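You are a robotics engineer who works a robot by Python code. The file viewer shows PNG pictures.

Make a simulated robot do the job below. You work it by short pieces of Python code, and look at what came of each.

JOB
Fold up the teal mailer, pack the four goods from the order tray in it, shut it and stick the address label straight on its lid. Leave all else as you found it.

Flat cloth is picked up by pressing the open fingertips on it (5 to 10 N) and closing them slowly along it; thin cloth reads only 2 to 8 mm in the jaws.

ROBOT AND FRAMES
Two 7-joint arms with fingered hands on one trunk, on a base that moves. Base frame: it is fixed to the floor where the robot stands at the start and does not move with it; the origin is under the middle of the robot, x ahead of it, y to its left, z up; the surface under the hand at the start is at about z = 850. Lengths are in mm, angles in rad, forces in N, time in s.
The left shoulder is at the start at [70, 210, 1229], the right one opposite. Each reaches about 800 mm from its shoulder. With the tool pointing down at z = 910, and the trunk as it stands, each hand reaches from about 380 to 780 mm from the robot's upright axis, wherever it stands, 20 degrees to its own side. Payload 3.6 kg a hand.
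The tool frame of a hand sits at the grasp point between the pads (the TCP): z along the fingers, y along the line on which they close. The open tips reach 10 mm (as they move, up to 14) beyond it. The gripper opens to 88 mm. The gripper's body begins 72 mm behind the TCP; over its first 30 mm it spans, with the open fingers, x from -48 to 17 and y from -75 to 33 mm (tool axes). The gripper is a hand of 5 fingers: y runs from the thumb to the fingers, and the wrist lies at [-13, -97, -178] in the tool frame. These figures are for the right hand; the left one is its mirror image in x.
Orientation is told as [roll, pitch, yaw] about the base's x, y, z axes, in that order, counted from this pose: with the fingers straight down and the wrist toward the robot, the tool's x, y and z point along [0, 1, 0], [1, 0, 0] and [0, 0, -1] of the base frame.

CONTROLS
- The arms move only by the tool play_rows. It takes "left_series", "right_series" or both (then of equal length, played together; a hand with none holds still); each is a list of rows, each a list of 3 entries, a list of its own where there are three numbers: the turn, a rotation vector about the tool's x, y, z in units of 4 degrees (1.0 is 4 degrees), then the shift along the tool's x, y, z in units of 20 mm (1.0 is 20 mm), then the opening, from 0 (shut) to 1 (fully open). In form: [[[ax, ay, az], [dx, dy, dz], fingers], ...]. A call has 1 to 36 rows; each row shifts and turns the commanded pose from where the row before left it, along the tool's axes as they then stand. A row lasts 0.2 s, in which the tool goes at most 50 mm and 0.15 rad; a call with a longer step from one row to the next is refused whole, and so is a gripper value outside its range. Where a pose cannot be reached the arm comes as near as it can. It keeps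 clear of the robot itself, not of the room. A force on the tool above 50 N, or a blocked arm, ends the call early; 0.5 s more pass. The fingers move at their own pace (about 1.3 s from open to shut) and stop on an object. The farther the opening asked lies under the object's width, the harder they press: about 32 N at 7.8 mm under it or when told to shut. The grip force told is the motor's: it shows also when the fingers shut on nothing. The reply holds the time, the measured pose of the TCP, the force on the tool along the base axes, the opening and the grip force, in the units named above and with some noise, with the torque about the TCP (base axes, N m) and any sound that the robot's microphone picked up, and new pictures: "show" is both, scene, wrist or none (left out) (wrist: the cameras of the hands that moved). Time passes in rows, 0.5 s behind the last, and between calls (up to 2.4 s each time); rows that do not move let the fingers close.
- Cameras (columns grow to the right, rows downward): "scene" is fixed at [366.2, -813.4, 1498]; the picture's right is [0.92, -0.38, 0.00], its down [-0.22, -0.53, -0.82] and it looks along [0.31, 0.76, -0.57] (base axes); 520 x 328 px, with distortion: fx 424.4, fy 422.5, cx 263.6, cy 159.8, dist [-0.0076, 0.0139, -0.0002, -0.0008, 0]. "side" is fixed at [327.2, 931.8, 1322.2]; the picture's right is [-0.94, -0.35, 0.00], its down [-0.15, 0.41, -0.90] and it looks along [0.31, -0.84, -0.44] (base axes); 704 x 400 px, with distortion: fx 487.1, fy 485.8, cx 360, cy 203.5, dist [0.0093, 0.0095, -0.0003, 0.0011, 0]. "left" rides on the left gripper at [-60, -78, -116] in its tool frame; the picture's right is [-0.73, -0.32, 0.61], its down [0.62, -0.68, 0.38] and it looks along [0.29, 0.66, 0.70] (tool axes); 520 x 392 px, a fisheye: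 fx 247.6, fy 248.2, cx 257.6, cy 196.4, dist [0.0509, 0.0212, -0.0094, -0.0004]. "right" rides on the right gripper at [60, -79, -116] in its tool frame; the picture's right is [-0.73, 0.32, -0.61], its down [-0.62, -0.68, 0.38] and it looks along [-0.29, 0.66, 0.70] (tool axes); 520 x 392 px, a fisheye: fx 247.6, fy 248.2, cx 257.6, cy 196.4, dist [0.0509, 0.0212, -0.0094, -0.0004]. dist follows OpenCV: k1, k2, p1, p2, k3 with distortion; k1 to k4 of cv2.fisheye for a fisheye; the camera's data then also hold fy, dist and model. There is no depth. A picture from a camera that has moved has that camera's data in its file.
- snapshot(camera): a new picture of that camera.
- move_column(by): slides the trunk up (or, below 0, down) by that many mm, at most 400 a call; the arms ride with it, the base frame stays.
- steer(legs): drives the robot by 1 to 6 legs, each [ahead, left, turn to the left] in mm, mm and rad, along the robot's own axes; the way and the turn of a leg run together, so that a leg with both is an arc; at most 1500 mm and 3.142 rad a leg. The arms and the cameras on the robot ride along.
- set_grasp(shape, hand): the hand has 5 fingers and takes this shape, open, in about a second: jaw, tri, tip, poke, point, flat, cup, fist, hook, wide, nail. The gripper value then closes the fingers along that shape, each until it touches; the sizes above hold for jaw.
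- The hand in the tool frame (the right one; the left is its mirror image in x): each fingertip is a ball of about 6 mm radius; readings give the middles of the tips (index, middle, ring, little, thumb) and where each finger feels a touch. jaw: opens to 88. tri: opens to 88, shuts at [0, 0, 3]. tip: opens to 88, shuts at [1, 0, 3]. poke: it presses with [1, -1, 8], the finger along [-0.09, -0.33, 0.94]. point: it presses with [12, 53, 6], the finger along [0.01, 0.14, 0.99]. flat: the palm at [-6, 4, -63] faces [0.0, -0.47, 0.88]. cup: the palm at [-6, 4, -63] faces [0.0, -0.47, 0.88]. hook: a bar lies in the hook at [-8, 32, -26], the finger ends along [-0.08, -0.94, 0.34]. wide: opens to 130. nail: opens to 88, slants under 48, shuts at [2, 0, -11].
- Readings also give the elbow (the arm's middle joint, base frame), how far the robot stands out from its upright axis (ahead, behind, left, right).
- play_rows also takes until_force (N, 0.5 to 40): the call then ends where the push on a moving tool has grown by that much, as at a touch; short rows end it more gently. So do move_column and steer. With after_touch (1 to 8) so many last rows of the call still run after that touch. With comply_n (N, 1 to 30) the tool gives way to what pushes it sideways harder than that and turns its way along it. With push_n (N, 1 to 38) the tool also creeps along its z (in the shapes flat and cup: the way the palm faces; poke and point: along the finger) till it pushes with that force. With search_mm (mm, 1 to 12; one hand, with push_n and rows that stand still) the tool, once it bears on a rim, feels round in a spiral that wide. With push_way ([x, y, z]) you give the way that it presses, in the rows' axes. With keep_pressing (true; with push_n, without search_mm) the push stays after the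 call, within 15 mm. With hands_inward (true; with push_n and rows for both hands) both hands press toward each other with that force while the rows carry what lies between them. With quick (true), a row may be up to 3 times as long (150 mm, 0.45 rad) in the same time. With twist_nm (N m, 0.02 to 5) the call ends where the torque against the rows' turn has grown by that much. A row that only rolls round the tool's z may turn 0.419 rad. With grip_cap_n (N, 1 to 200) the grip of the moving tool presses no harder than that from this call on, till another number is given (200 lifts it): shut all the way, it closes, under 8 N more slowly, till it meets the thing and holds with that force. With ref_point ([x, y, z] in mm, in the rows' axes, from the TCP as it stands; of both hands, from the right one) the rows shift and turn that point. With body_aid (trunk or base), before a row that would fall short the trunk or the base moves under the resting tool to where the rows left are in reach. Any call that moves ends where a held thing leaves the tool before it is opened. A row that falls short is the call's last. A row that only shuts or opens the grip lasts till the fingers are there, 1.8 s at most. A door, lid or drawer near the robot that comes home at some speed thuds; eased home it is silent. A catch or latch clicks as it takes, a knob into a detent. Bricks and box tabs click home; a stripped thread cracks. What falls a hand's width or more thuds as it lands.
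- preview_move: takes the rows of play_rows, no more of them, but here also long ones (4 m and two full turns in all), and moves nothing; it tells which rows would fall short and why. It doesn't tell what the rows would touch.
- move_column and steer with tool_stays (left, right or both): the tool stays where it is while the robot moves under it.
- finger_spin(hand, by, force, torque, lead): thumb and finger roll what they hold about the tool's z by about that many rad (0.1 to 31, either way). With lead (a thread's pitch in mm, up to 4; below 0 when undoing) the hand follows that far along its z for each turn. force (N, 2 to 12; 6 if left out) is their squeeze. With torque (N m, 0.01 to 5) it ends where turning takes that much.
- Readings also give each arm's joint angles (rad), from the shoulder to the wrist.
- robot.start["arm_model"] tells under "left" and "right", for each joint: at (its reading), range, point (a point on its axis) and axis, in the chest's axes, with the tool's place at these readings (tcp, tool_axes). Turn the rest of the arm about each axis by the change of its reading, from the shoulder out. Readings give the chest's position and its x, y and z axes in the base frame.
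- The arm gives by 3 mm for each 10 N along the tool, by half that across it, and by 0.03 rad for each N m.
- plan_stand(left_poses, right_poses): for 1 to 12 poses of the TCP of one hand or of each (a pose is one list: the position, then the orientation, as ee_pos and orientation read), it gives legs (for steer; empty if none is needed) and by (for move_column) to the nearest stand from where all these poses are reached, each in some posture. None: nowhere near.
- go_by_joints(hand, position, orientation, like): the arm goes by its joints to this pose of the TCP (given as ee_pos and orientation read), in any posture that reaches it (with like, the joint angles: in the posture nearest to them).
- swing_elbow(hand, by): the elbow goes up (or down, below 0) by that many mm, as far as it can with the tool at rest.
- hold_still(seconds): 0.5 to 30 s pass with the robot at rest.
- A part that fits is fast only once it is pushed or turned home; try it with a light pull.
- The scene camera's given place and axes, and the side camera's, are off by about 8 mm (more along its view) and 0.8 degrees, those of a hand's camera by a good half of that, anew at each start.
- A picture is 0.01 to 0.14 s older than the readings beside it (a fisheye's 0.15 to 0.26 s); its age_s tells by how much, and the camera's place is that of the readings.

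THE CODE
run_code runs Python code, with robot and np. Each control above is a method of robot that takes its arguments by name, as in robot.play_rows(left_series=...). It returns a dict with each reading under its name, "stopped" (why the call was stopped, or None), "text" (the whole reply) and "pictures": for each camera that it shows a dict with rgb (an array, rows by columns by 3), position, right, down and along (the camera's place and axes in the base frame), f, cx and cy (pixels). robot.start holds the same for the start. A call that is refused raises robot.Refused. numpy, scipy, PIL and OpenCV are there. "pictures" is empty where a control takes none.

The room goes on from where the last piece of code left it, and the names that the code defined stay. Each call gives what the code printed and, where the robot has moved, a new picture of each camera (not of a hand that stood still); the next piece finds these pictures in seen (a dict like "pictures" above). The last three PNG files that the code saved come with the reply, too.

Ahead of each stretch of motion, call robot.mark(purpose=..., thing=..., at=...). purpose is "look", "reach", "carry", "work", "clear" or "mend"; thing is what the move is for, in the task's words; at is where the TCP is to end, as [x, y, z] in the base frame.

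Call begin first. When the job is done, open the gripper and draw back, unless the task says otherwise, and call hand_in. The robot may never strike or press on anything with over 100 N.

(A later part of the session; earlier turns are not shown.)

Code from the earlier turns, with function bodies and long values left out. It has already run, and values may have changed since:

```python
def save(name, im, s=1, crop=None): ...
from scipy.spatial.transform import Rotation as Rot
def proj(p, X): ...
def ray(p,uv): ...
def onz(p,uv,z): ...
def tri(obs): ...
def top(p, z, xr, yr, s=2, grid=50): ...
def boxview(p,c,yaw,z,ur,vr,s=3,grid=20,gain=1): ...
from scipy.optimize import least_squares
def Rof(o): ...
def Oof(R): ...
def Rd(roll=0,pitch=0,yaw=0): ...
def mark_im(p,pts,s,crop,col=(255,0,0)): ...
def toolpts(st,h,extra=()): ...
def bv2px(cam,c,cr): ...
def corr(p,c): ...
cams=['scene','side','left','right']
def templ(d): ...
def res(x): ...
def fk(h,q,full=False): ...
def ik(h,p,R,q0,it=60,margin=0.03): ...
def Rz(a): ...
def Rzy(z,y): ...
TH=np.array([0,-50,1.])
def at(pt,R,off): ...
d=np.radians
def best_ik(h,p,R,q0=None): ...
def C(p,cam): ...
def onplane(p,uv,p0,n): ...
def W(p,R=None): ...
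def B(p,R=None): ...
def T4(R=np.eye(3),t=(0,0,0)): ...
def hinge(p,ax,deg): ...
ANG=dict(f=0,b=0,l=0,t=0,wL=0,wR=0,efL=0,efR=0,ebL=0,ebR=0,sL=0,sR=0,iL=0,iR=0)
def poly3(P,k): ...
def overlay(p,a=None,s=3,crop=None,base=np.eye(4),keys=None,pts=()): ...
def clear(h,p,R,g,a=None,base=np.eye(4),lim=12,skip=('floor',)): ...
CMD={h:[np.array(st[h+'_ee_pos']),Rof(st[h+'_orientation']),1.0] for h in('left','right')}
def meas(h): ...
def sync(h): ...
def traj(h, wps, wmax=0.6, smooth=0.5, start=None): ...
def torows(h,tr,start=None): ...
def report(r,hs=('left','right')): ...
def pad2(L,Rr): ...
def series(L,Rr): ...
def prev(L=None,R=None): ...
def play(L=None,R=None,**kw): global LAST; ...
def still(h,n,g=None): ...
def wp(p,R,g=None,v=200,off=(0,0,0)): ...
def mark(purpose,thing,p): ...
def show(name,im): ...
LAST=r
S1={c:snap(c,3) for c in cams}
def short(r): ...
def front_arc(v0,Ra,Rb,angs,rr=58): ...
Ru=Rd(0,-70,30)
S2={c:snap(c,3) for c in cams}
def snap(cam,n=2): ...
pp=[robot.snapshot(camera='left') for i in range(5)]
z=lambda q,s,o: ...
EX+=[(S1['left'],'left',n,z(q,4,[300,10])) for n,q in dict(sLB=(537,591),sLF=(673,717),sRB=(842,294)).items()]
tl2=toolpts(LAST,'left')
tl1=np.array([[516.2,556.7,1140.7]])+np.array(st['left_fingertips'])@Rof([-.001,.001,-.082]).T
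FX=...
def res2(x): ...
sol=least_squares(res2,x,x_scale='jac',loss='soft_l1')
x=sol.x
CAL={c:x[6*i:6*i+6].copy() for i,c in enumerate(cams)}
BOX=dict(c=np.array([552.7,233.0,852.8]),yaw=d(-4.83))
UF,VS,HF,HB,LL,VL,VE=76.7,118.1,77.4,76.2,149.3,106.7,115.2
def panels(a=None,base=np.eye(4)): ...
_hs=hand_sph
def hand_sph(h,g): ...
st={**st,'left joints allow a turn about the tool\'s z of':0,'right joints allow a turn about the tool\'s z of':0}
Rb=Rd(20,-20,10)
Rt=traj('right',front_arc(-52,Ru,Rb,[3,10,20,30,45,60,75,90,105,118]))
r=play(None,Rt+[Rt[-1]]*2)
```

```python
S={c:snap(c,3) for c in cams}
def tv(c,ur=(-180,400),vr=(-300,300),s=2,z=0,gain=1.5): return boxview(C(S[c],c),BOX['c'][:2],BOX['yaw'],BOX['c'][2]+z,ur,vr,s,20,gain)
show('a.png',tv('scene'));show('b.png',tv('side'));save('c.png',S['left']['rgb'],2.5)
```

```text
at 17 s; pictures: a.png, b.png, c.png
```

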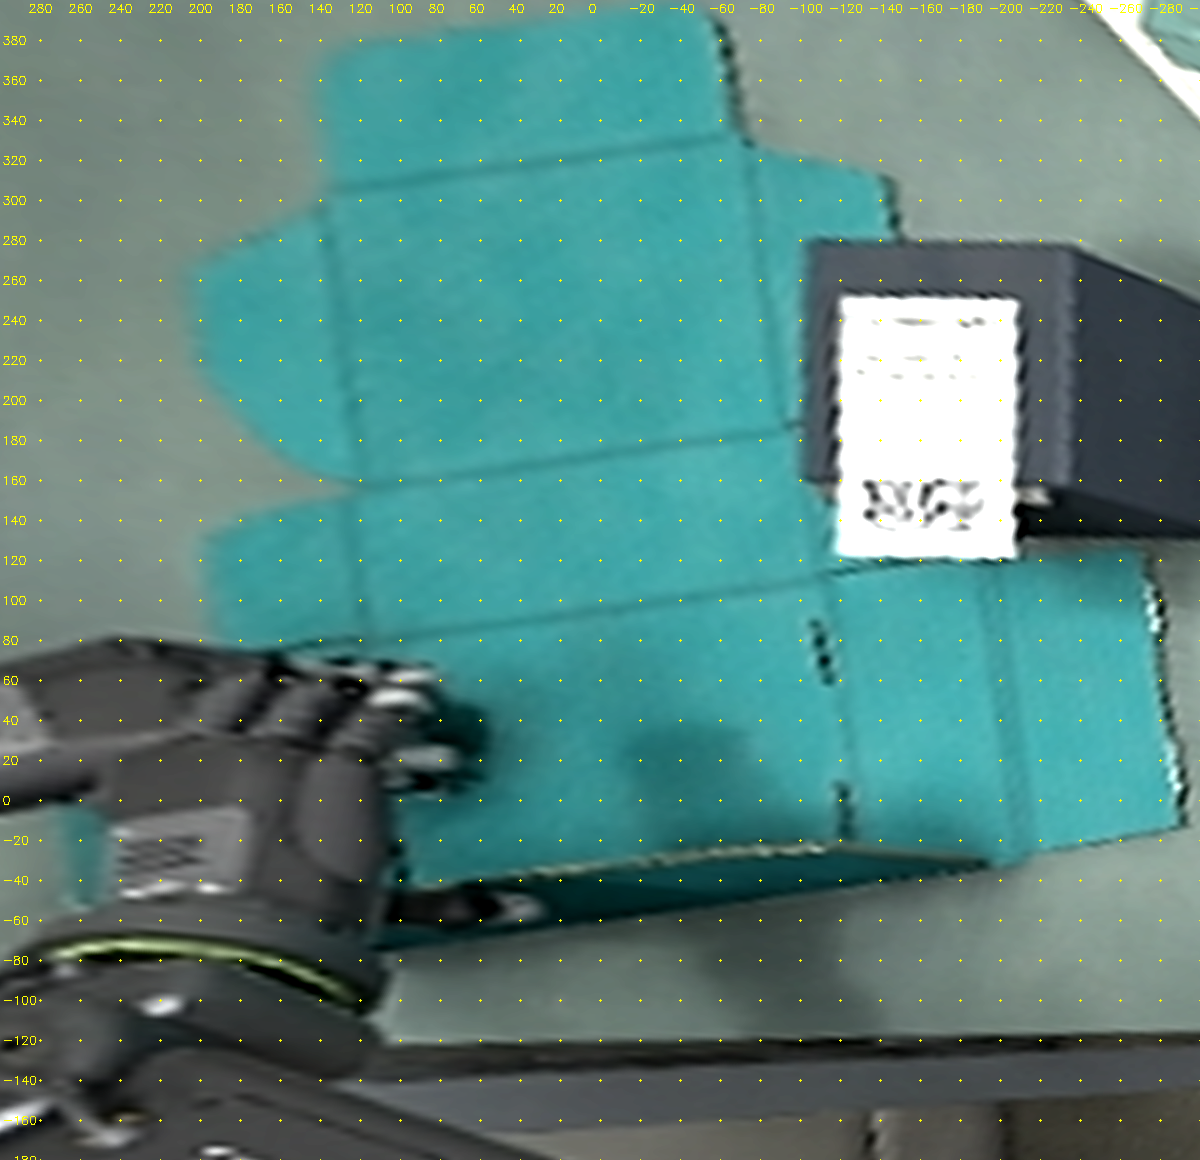

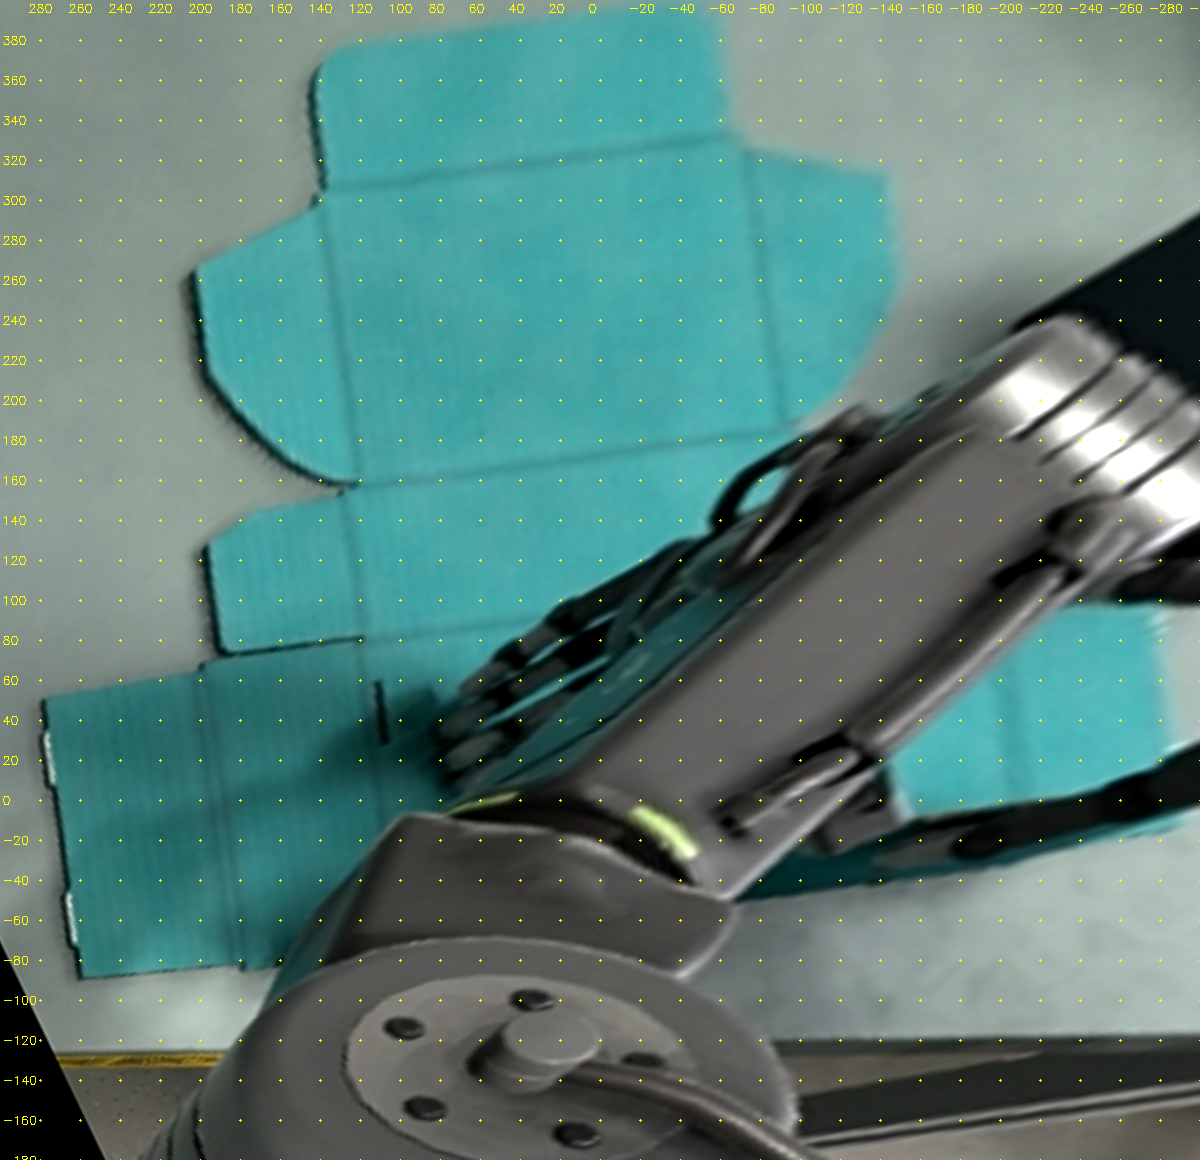

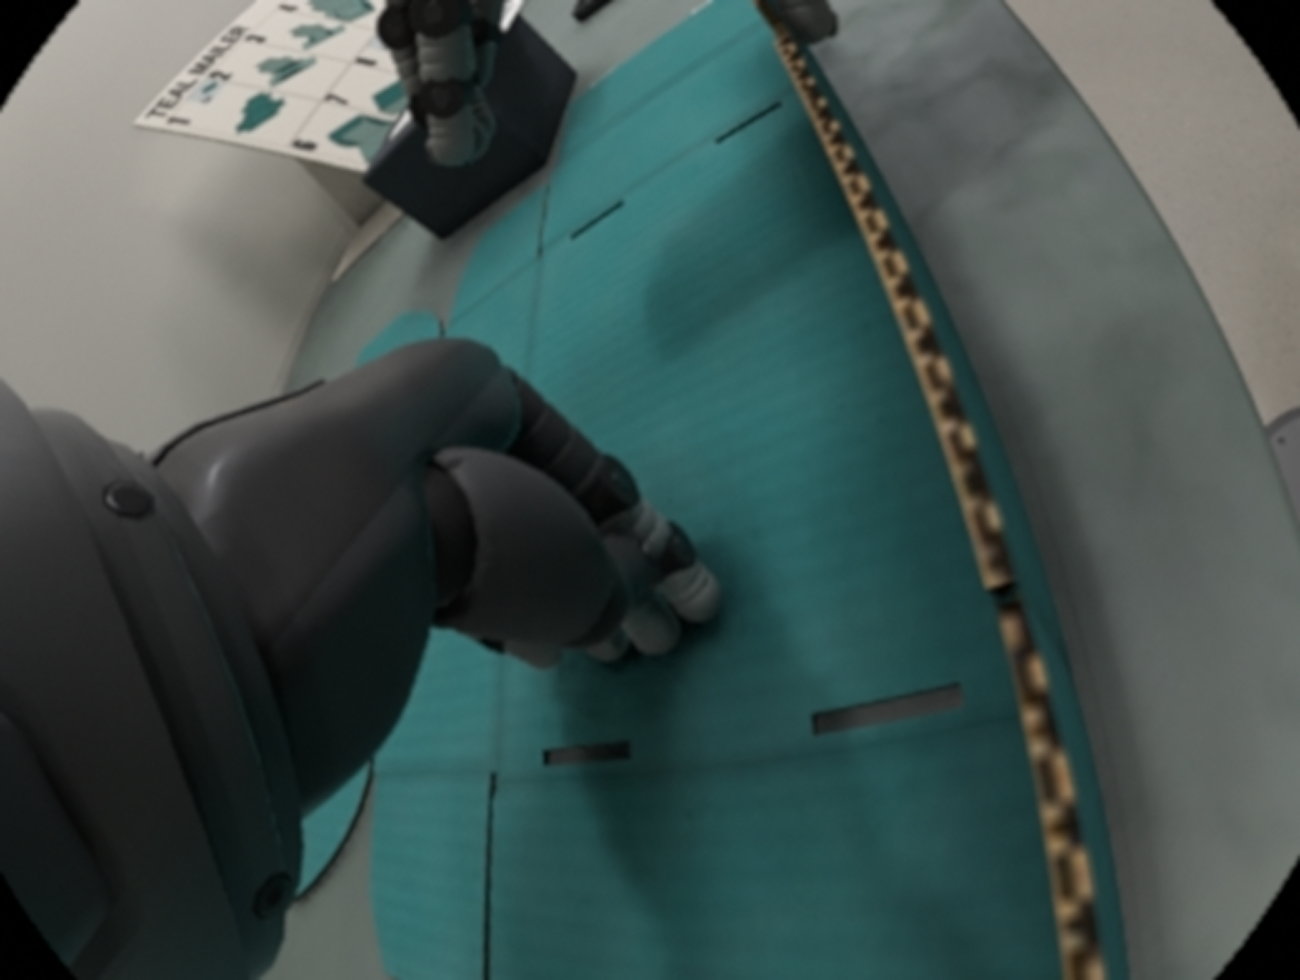

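```python
def tv2px(c,cr,ur=(-180,400),vr=(-300,300),s=2,z=0):
    return proj(C(S[c],c),W((ur[1]-cr[1]/s,vr[1]-cr[0]/s,z)))[0]
def fit(obs,free,a0,pose=True,tilt=False,apply=True,verbose=True):
    # obs: (cam,panel,(u,v) or ((u,v),(u,v)) for a point on a line,pixel)
    global BOX
    def f(x,ret=False):
        a=dict(a0);a.update(zip(free,x[6:]))
        base=T4(Rot.from_euler('xyz',d(x[3:6])).as_matrix(),x[:3]);P=panels(a,base);r=[]
        for c,k,q,uv in obs:
            M=P[k][0];q=np.array(q,float);p=C(S[c],c)
            if q.ndim==1: r+=list(proj(p,W(M[:3,:3]@np.r_[q,0]+M[:3,3]))[0]-uv)
            else:
                X=np.c_[np.linspace(q[0],q[1],30),np.zeros(30)]@M[:3,:3].T+M[:3,3];Q=proj(p,W(X));i=min(28,np.linalg.norm(Q-uv,axis=1).argmin())
                t=Q[i+1]-Q[i];t/=np.linalg.norm(t);e=uv-Q[i];r.append(t[0]*e[1]-t[1]*e[0])
        if ret: return a,base,np.array(r)
        wp_=1e-2 if pose else 10;wt=1e-2 if tilt else 10
        return np.r_[r,x[0]*wp_,x[1]*wp_,x[2]*wt,x[3]*wt,x[4]*wt,x[5]*wp_,(x[6:]-[a0.get(k,0) for k in free])*1e-2]
    s_=least_squares(f,np.r_[np.zeros(6),[a0.get(k,0) for k in free]],loss='soft_l1',diff_step=None);a,base,r=f(s_.x,True)
    if verbose: print('shift',s_.x[:6].round(1),{k:round(float(a[k]),1) for k in free},'res',r.round(1))
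    if apply and pose and not tilt:
        BOX=dict(c=W((s_.x[0],s_.x[1],0)),yaw=BOX['yaw']+d(s_.x[5]));print('BOX',BOX['c'],np.degrees(BOX['yaw']))
    return a,base
BOX0=dict(BOX)
z=lambda q,s,o=(0,0):np.array(q)/s+o-.5
sl=dict(LB=(40.5,111.8),LF=(-40.5,111.8),RB=(40.5,-111.8),RF=(-40.5,-111.8))
obs=[('left','floor',sl['LB'],z((586,754),2.5)),('left','floor',sl['LF'],z((887,709),2.5)),('left','floor',sl['RB'],z((597,220),2.5)),('left','floor',sl['RF'],z((748,122),2.5)),
('scene','lid',(302.2,106.7),tv2px('scene',(323,190))),('scene','iR',(-70.2,-277.5),tv2px('scene',(1184,826))),('scene','floor',sl['RB'],tv2px('scene',(822,652))),
('side','iL',(-70.2,277.5),tv2px('side',(80,977))),('side','iL',(70.2,277.5),tv2px('side',(44,700))),('side','lid',(302.2,106.7),tv2px('side',(322,191))),
('left','front',(-UF-HF,VE),z((990,590),2.5)),('left','front',((-UF-HF,100),(-UF-HF,-100)),z((866,213),2.5))]
A,_=fit(obs,['f'],dict(f=90))
show('a.png',overlay(C(S['right'],'right'),A,2.5));show('b.png',overlay(C(S['scene'],'scene'),A,5,(120,80,340,230)))
print(B(*meas('left')),B(toolpts(LAST,'right')))
```

```text
shift [18.8 -6.4 -0.  -0.  -0.   7.7] {'f': 93.6} res [-0.   0.   0.1  0.6 -0.1 -0.6  0.2 -0.5 -0.4 -0.2 -0.3 -0.3  0.   0.1 -0.1 -0.5 -0.7 -0.2 -0.2  0.3  0.6 -0.3  1.7]
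BOX [570.93 225.08 852.8 ] 2.8976727350669127
(array([ 3.72, 76.03,  7.9 ]), array([[ 0.93,  0.38,  0.  ],
       [ 0.38, -0.93,  0.  ],
       [ 0.  , -0.  , -1.  ]])) [[ 11.32 -27.29  90.53]
 [ 14.61 -38.99  84.77]
 [ 16.69 -53.23  83.89]
 [ 12.12 -71.53  92.69]
 [-80.56 -34.75  58.27]]
at 17 s; pictures: a.png, b.png
```

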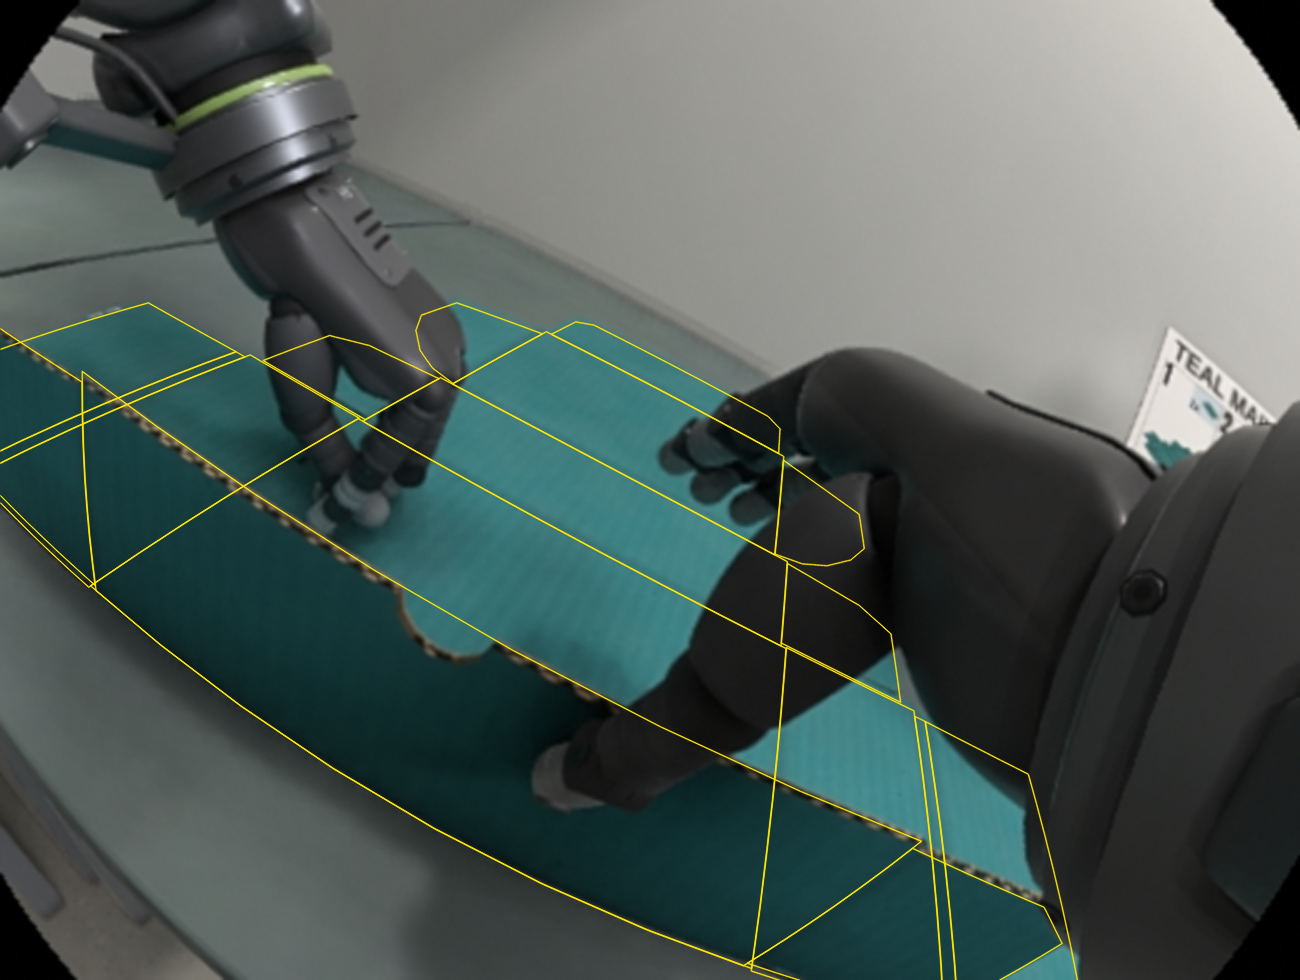

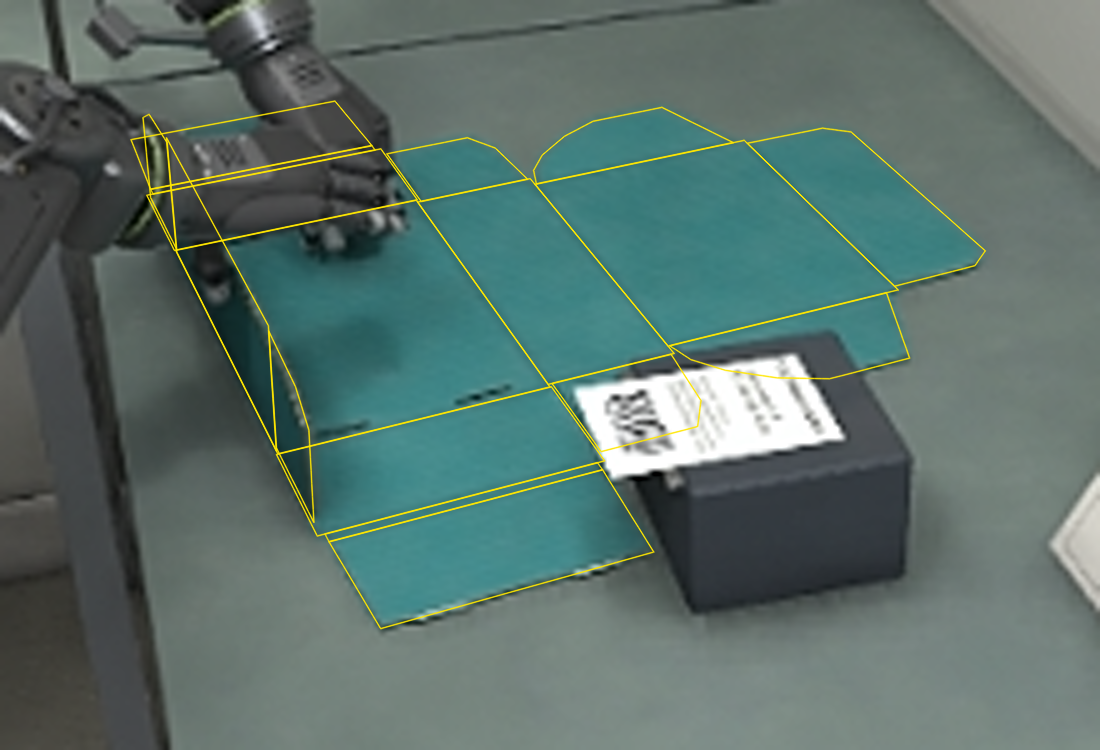

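```python
print(clear('left',*B(*meas('left')),0,dict(f=122),lim=30))
r=play(still('left',4),push_n=20,keep_pressing=True);sync('left')
Rb=B(CMD['right'][0],CMD['right'][1])[1]
def wall_pt(a,v,rr=58,off=4):
    e=np.array([-np.cos(d(a)),0,np.sin(d(a))]);n=np.array([np.sin(d(a)),0,np.cos(d(a))]);return np.array([-UF,v,0])+e*rr-n*off
print(B(CMD['right'][0]+CMD['right'][1]@TH))
Rt=traj('right',[wp(wall_pt(a,-35,55,0.5),Rb,1,40,TH) for a in(102,111,120)])
mark('work','teal mailer: bend the front wall past upright',Rt[-1][0])
r=play(None,Rt+[Rt[-1]]*3)
S={c:snap(c,2) for c in cams}
show('a.png',overlay(C(S['left'],'left'),dict(f=118),2.5))
```

```text
{'front': ('thumb', 18.3), 'efL': ('thumb', 24.0), 'sL': ('thumb', 27.5)}
t 19.6 stopped: None
  left B [ 4.2 75.2  7.1] [  0.2  -0.1 -67.6] err [-0.3 -1.6 -0.2] 0.2 F [ 0.2 -3.9 18.9] w 0.0 gf 31.9 q [ 0.87  0.65 -1.19  1.62  1.16 -0.88 -0.23]
  * left_mean force [1.27, -2.71, 14.86]
  * left_still pressing with 20
  * left_touch [[-4.5, -2.4, 1.2], None, [20.5, 2.3, 7.5], None, None]
  * right_mean force [-2.0, 0.64, 0.2]
  * right_touch [None, None, None, None, [0.5, -42.9, 2.6]]
[-80.38 -35.16  53.73]
t 21.4 stopped: None
  right B [ -5.3 -34.4  68.3] [ 20.1 -19.6   2.3] err [-2.3 -0.9  2.4] 0.4 F [-3.7 -0.2  1.5] w 80.7 gf 0.1 q [ 0.92  0.73 -1.42  1.97  0.11 -0.82  1.52]
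  * left_mean force [1.04, -3.29, 19.27]
  * left_still pressing with 20
  * left_touch [[-4.4, -2.3, 0.9], None, [19.7, 1.9, 6.6], None, None]
  * right_mean force [-4.03, -0.26, 1.43]
  * right_touch [None, None, None, None, [-1.2, -47.6, 4.0]]
at 22 s; pictures: scene, right, side, a.png
```

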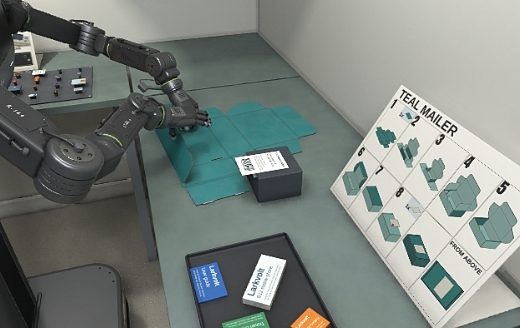

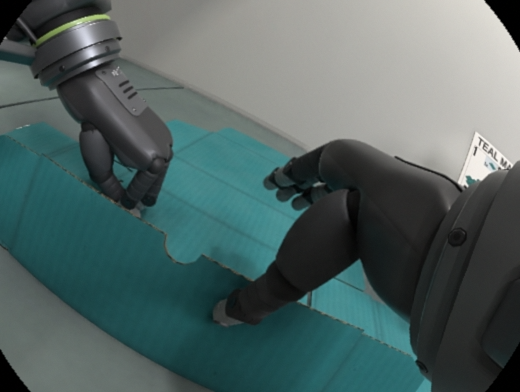

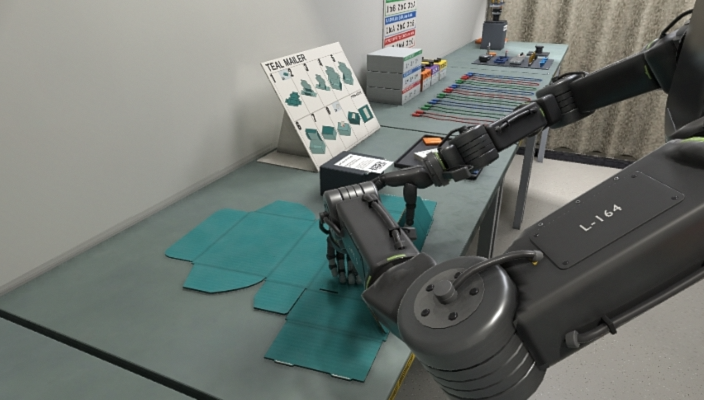

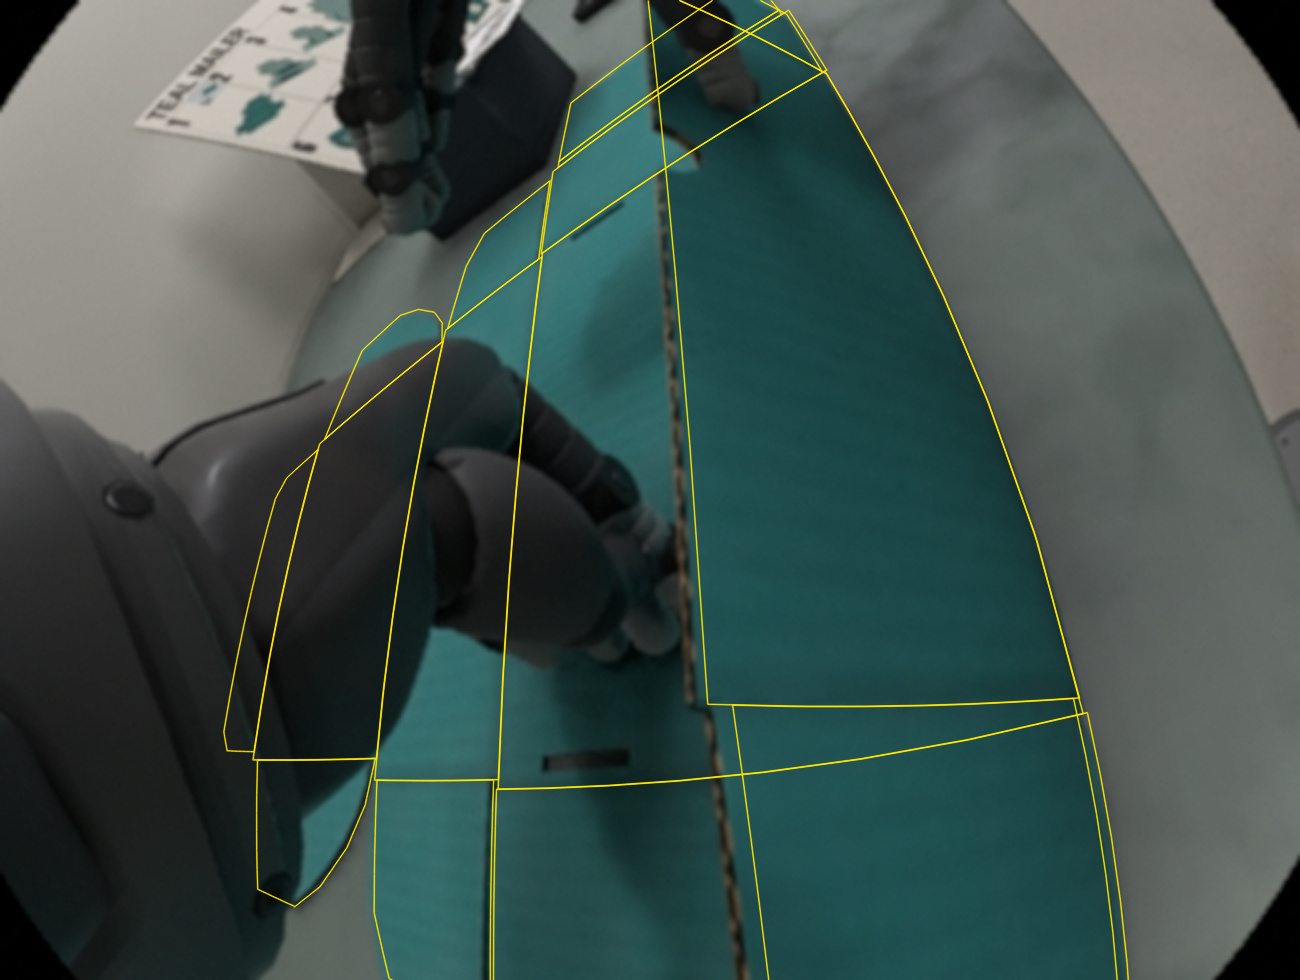

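```python
Rp=Rd(20,0,0)
Rt=traj('right',[wp((-UF-1,-40,56),Rp,0.75,90)])
prev(None,Rt)
mark('reach','teal mailer: front wall',Rt[-1][0])
r=play(None,Rt)
S={c:snap(c,2) for c in cams}
show('a.png',overlay(C(S['left'],'left'),dict(f=90),2.5))
```

```text
preview 0 6 every row is in reach
right fingertips at the last pose, as now bent (base frame): [[544.0, 189.0, 909.0], [546.0, 176.0, 904.0], [546.0, 162.0, 902.0], [545.0, 144.0, 912.0], [445.0, 178.0, 910.0]]
t 27.1 stopped: None
  right B [-77.7 -39.4  55.9] [20.1 -0.2 -0.2] err [-0.   0.6 -0.1] 0.3 F [ 0.3 -0.8 -0.7] w 67.0 gf 0.0 q [ 0.98  0.79 -1.46  2.12  0.49 -1.04  1.49]
  * left_still pressing with 20
  * left_touch [[-4.2, -1.6, 1.3], None, [20.0, 1.5, 6.4], None, None]
at 27 s; pictures: scene, right, side, a.png
```

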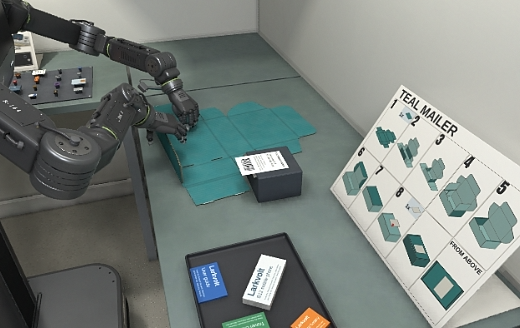

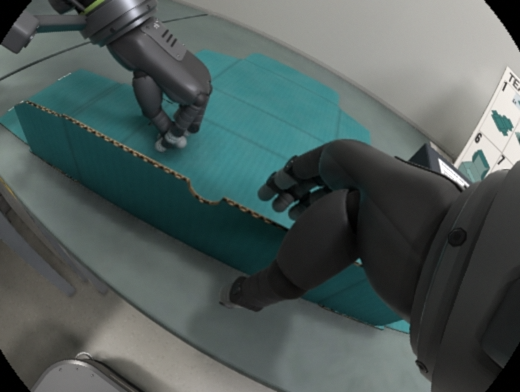

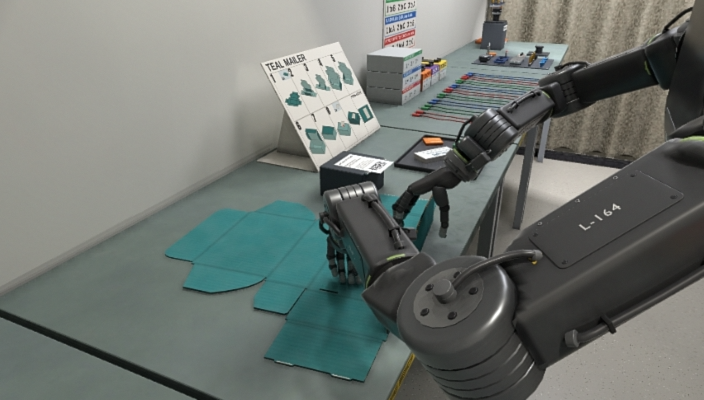

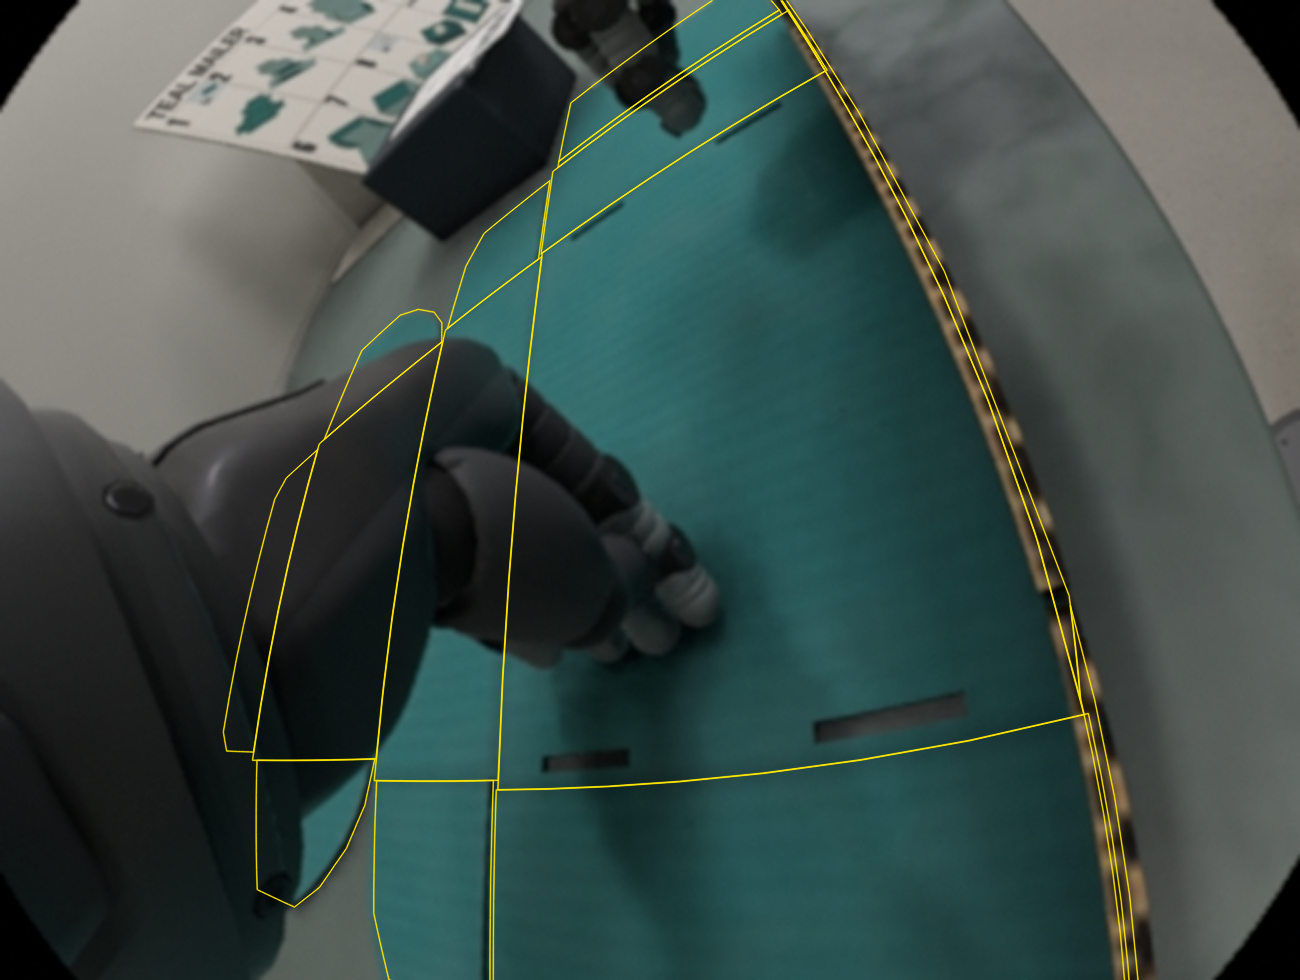

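```python
A=dict(f=91)
BOX1=dict(BOX);BOXN=dict(c=np.array([537.,236.,852.8]),yaw=d(-3.0))
pin=B(CMD['right'][0],CMD['right'][1])
def tilt(deg,piv,lift=0): return T4(t=(0,0,lift))@hinge((0,piv,0),(1,0,0),deg)
def app(M,p,R): return M[:3,:3]@p+M[:3,3],M[:3,:3]@R
Rt=traj('right',[wp(*app(tilt(4,-230),*pin),0,60)])
w1=wp(*app(tilt(3,-230),*pin),0,50)
Lw0=[wp((20,110,70),Rd(0,0,-68),0.3,150)]
BOX=BOXN
w2=wp(*app(tilt(10,-240),*pin),0,50)
FI=lambda g:np.array([-5,6+43.5*g,2.5])  # left index tip
Rw0=Rzy((.3,-.95,-.03),(0,0,-1))
Lw=Lw0+[wp((110,215,150),Rzy((.35,-.65,-.65),(.9,.1,-.3)),.55,200),wp((185,215,85),Rzy((.35,-.9,-.2),(.45,0,-.9)),.55,200),wp((188,205,60),Rw0,.55,150)]
Lt=traj('left',Lw,start=[*meas('left'),0.0]);Rt=traj('right',[w1,w2],start=[CMD['right'][0],CMD['right'][1],0])
def lidpose(b,l,wg,g,R,u=203,v=135):
    M=panels(dict(b=b,l=l,wL=wg))['wL'][0];pt=M[:3,:3]@np.array([u,v,-8.])+M[:3,3]
    return wp(pt,R,g,70,FI(g))
def Rlid(a):
    f=np.clip(a/120,0,1);al=d(a*.87)
    return Rzy((.3-.15*f,-.95,-.03-.42*f),(np.sin(al),0,-np.cos(al)))
Lx=[wp((205,135,35),Rw0,.5,70,FI(.5))]+[lidpose(b,13,12,.5,Rlid(b)) for b in range(20,121,20)]
full=Lt+traj('left',Lx,start=Lt[-1])
print(len(Lt),len(full),short(robot.preview_move(**series(full[::2]+[full[-1]],Rt))))
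base=tilt(10,-240)
for p,R,g in Lt: print(B(p).round(0),clear('left',*B(p,R),g,A,base,lim=25,skip=()))
for b,w_ in zip(range(20,121,20),Lx[1:]):
    p,R=B(w_[0],w_[1]);Sx,_=hand_sph('left',.5);print(b,p.round(0),clear('left',p,R,.5,dict(f=91,b=b,l=13,wL=12),lim=15,skip=()),'low',((Sx[:,:3]@R.T+p)[:,2]-Sx[:,3]).min().round(0))
BOX=BOX1
```

```text
32 57 every row is in reach
[34. 74. 21.] {'floor': ('middle', -8.6), 'front': ('cam', 13.1), 'back': ('little', -2.8), 'efL': ('cam', 1.5), 'sL': ('thumb', 7.6)}
[38. 88. 45.] {'floor': ('thumb', -7.9), 'back': ('little', -5.8), 'efL': ('cam', 20.7), 'ebL': ('little', 12.2), 'sL': ('thumb', -2.2)}
[ 43. 102.  68.] {'floor': ('thumb', 0.7), 'back': ('ring', 3.5), 'ebL': ('ring', 10.0), 'sL': ('thumb', -3.9)}
[ 48. 110.  76.] {'floor': ('middle', 7.1), 'back': ('ring', 8.0), 'ebL': ('ring', 8.1), 'sL': ('thumb', 1.5)}
[ 52. 118.  81.] {'floor': ('middle', 11.3), 'back': ('middle', 11.9), 'ebL': ('ring', 11.3), 'sL': ('thumb', 4.9)}
[ 57. 126.  87.] {'floor': ('middle', 16.7), 'back': ('middle', 17.8), 'ebL': ('ring', 14.4), 'sL': ('thumb', 8.4)}
[ 61. 133.  92.] {'ebL': ('ring', 17.3), 'sL': ('thumb', 12.1)}
[ 66. 141.  97.] {'ebL': ('ring', 20.1), 'sL': ('thumb', 16.0)}
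[ 71. 149. 103.] {'ebL': ('ring', 22.8), 'sL': ('thumb', 20.1)}
[ 75. 156. 108.] {'sL': ('thumb', 24.4)}
[ 80. 164. 114.] {}
[ 84. 172. 119.] {}
[ 89. 179. 125.] {}
[ 93. 187. 130.] {}
[ 98. 195. 136.] {}
[103. 202. 141.] {}
[107. 210. 146.] {}
[113. 214. 147.] {}
[120. 215. 141.] {}
[128. 215. 134.] {}
[136. 215. 128.] {}
[143. 215. 121.] {}
[151. 215. 114.] {}
[159. 215. 108.] {}
[167. 215. 101.] {}
[174. 215.  94.] {}
[181. 215.  88.] {}
[185. 213.  81.] {}
[186. 211.  75.] {}
[187. 209.  69.] {}
[188. 206.  63.] {}
[188. 205.  60.] {}
20 [179. 132.  77.] {'wL': ('ring', -7.1), 'ebL': ('little', 10.9)} low 28.0
40 [148. 130. 108.] {'wL': ('ring', -7.3), 'ebL': ('little', 14.8)} low 60.0
60 [107. 130. 126.] {'wL': ('ring', -5.8)} low 79.0
80 [ 62. 132. 129.] {'wL': ('ring', -6.2)} low 86.0
100 [ 18. 135. 118.] {'wL': ('ring', -5.4)} low 83.0
120 [-20. 140.  93.] {'wL': ('ring', -5.7)} low 69.0
at 27 s; pictures: scene, side
```

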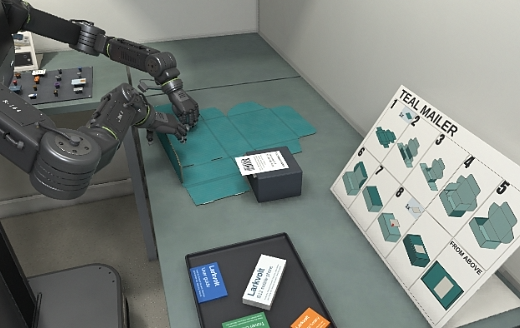

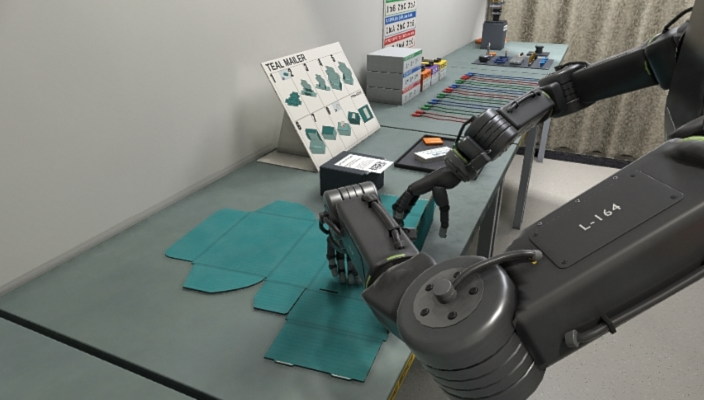

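```python
mark('reach','teal mailer: front wall',CMD['right'][0])
r=play(None,still('right',1,0.0)+still('right',1,0.0),grip_cap_n=22)
print(r['right_fingertips'])
sync('left')
BOX=BOXN
Rw0=Rzy((.25,-.95,-.03),(0.2,0,-1))
Lw=Lw0+[wp((110,215,150),Rzy((.35,-.65,-.65),(.9,.1,-.3)),.55,200),wp((185,215,90),Rzy((.35,-.9,-.2),(.5,0,-.85)),.55,200),wp((188,207,66),Rw0,.55,150)]
Lt=traj('left',Lw,wmax=.7);Rt=still('right',6)+traj('right',[w1,w2])
print(len(Lt),len(Rt))
if r['stopped'] is None and r['right_grip_width']<6:
    mark('work','teal mailer: tilt it, left fingers to the lid wing',Lt[-1][0])
    r=play(Lt,Rt)
    S={c:snap(c,2) for c in cams}
    show('a.png',overlay(C(S['left'],'left'),A,2.5,base=tilt(10,-240)))
    show('b.png',overlay(C(S['scene'],'scene'),A,5,(110,50,340,230),base=tilt(10,-240)))
```

```text
t 30.3 stopped: None
  right B [-77.3 -39.2  55.5] [19.9 -0.3  0.3] err [ 0.4  0.8 -0.5] 0.4 F [ 1.4  0.4 -0.2] w 0.0 gf 22.0 q [ 0.98  0.79 -1.46  2.12  0.49 -1.03  1.48]
  * left_mean force [0.23, -3.67, 19.1]
  * left_still pressing with 20
  * left_touch [[-4.1, -1.7, 0.4], None, [19.5, 0.7, 6.9], None, None]
  * right_mean force [0.3, 0.09, 0.07]
  * right_touch [[4.8, -1.2, 2.8], [-10.4, -1.0, 3.0], [-22.7, -0.6, 1.6], [-36.6, -1.9, -9.8], [-0.3, -5.0, 2.6]]
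[[5.2, 1.1, 3.4], [-10.4, 1.7, 2.2], [-22.9, 2.0, 0.3], [-36.2, 1.9, -9.9], [0.4, -7.9, 1.3]]
27 13
t 37.0 stopped: None
  left B [187.2 209.4  56.2] [-79.4  79.   25.2] err [-0.8  2.4 -9.8] 0.3 F [-0.5 -0.   0.3] w 14.9 gf 0.0 q [ 0.9   0.44 -0.44  0.59  1.53 -1.25  1.4 ]
  right B [-79.4 -54.9  90.6] [29.8  0.2 -0.2] err [-1.7 -2.2  0.7] 0.3 F [ 0.3  1.2 -1.1] w 0.0 gf 21.5 q [ 0.91  0.89 -1.4   2.34  0.4  -1.06  1.72]
  * right_touch [[4.0, -0.7, 3.8], [-8.4, -2.0, 3.5], [-21.3, -3.2, -0.1], [-35.4, -5.1, -11.1], [0.5, -3.7, 2.0]]
at 38 s; pictures: scene, right, left, side, a.png, b.png
```

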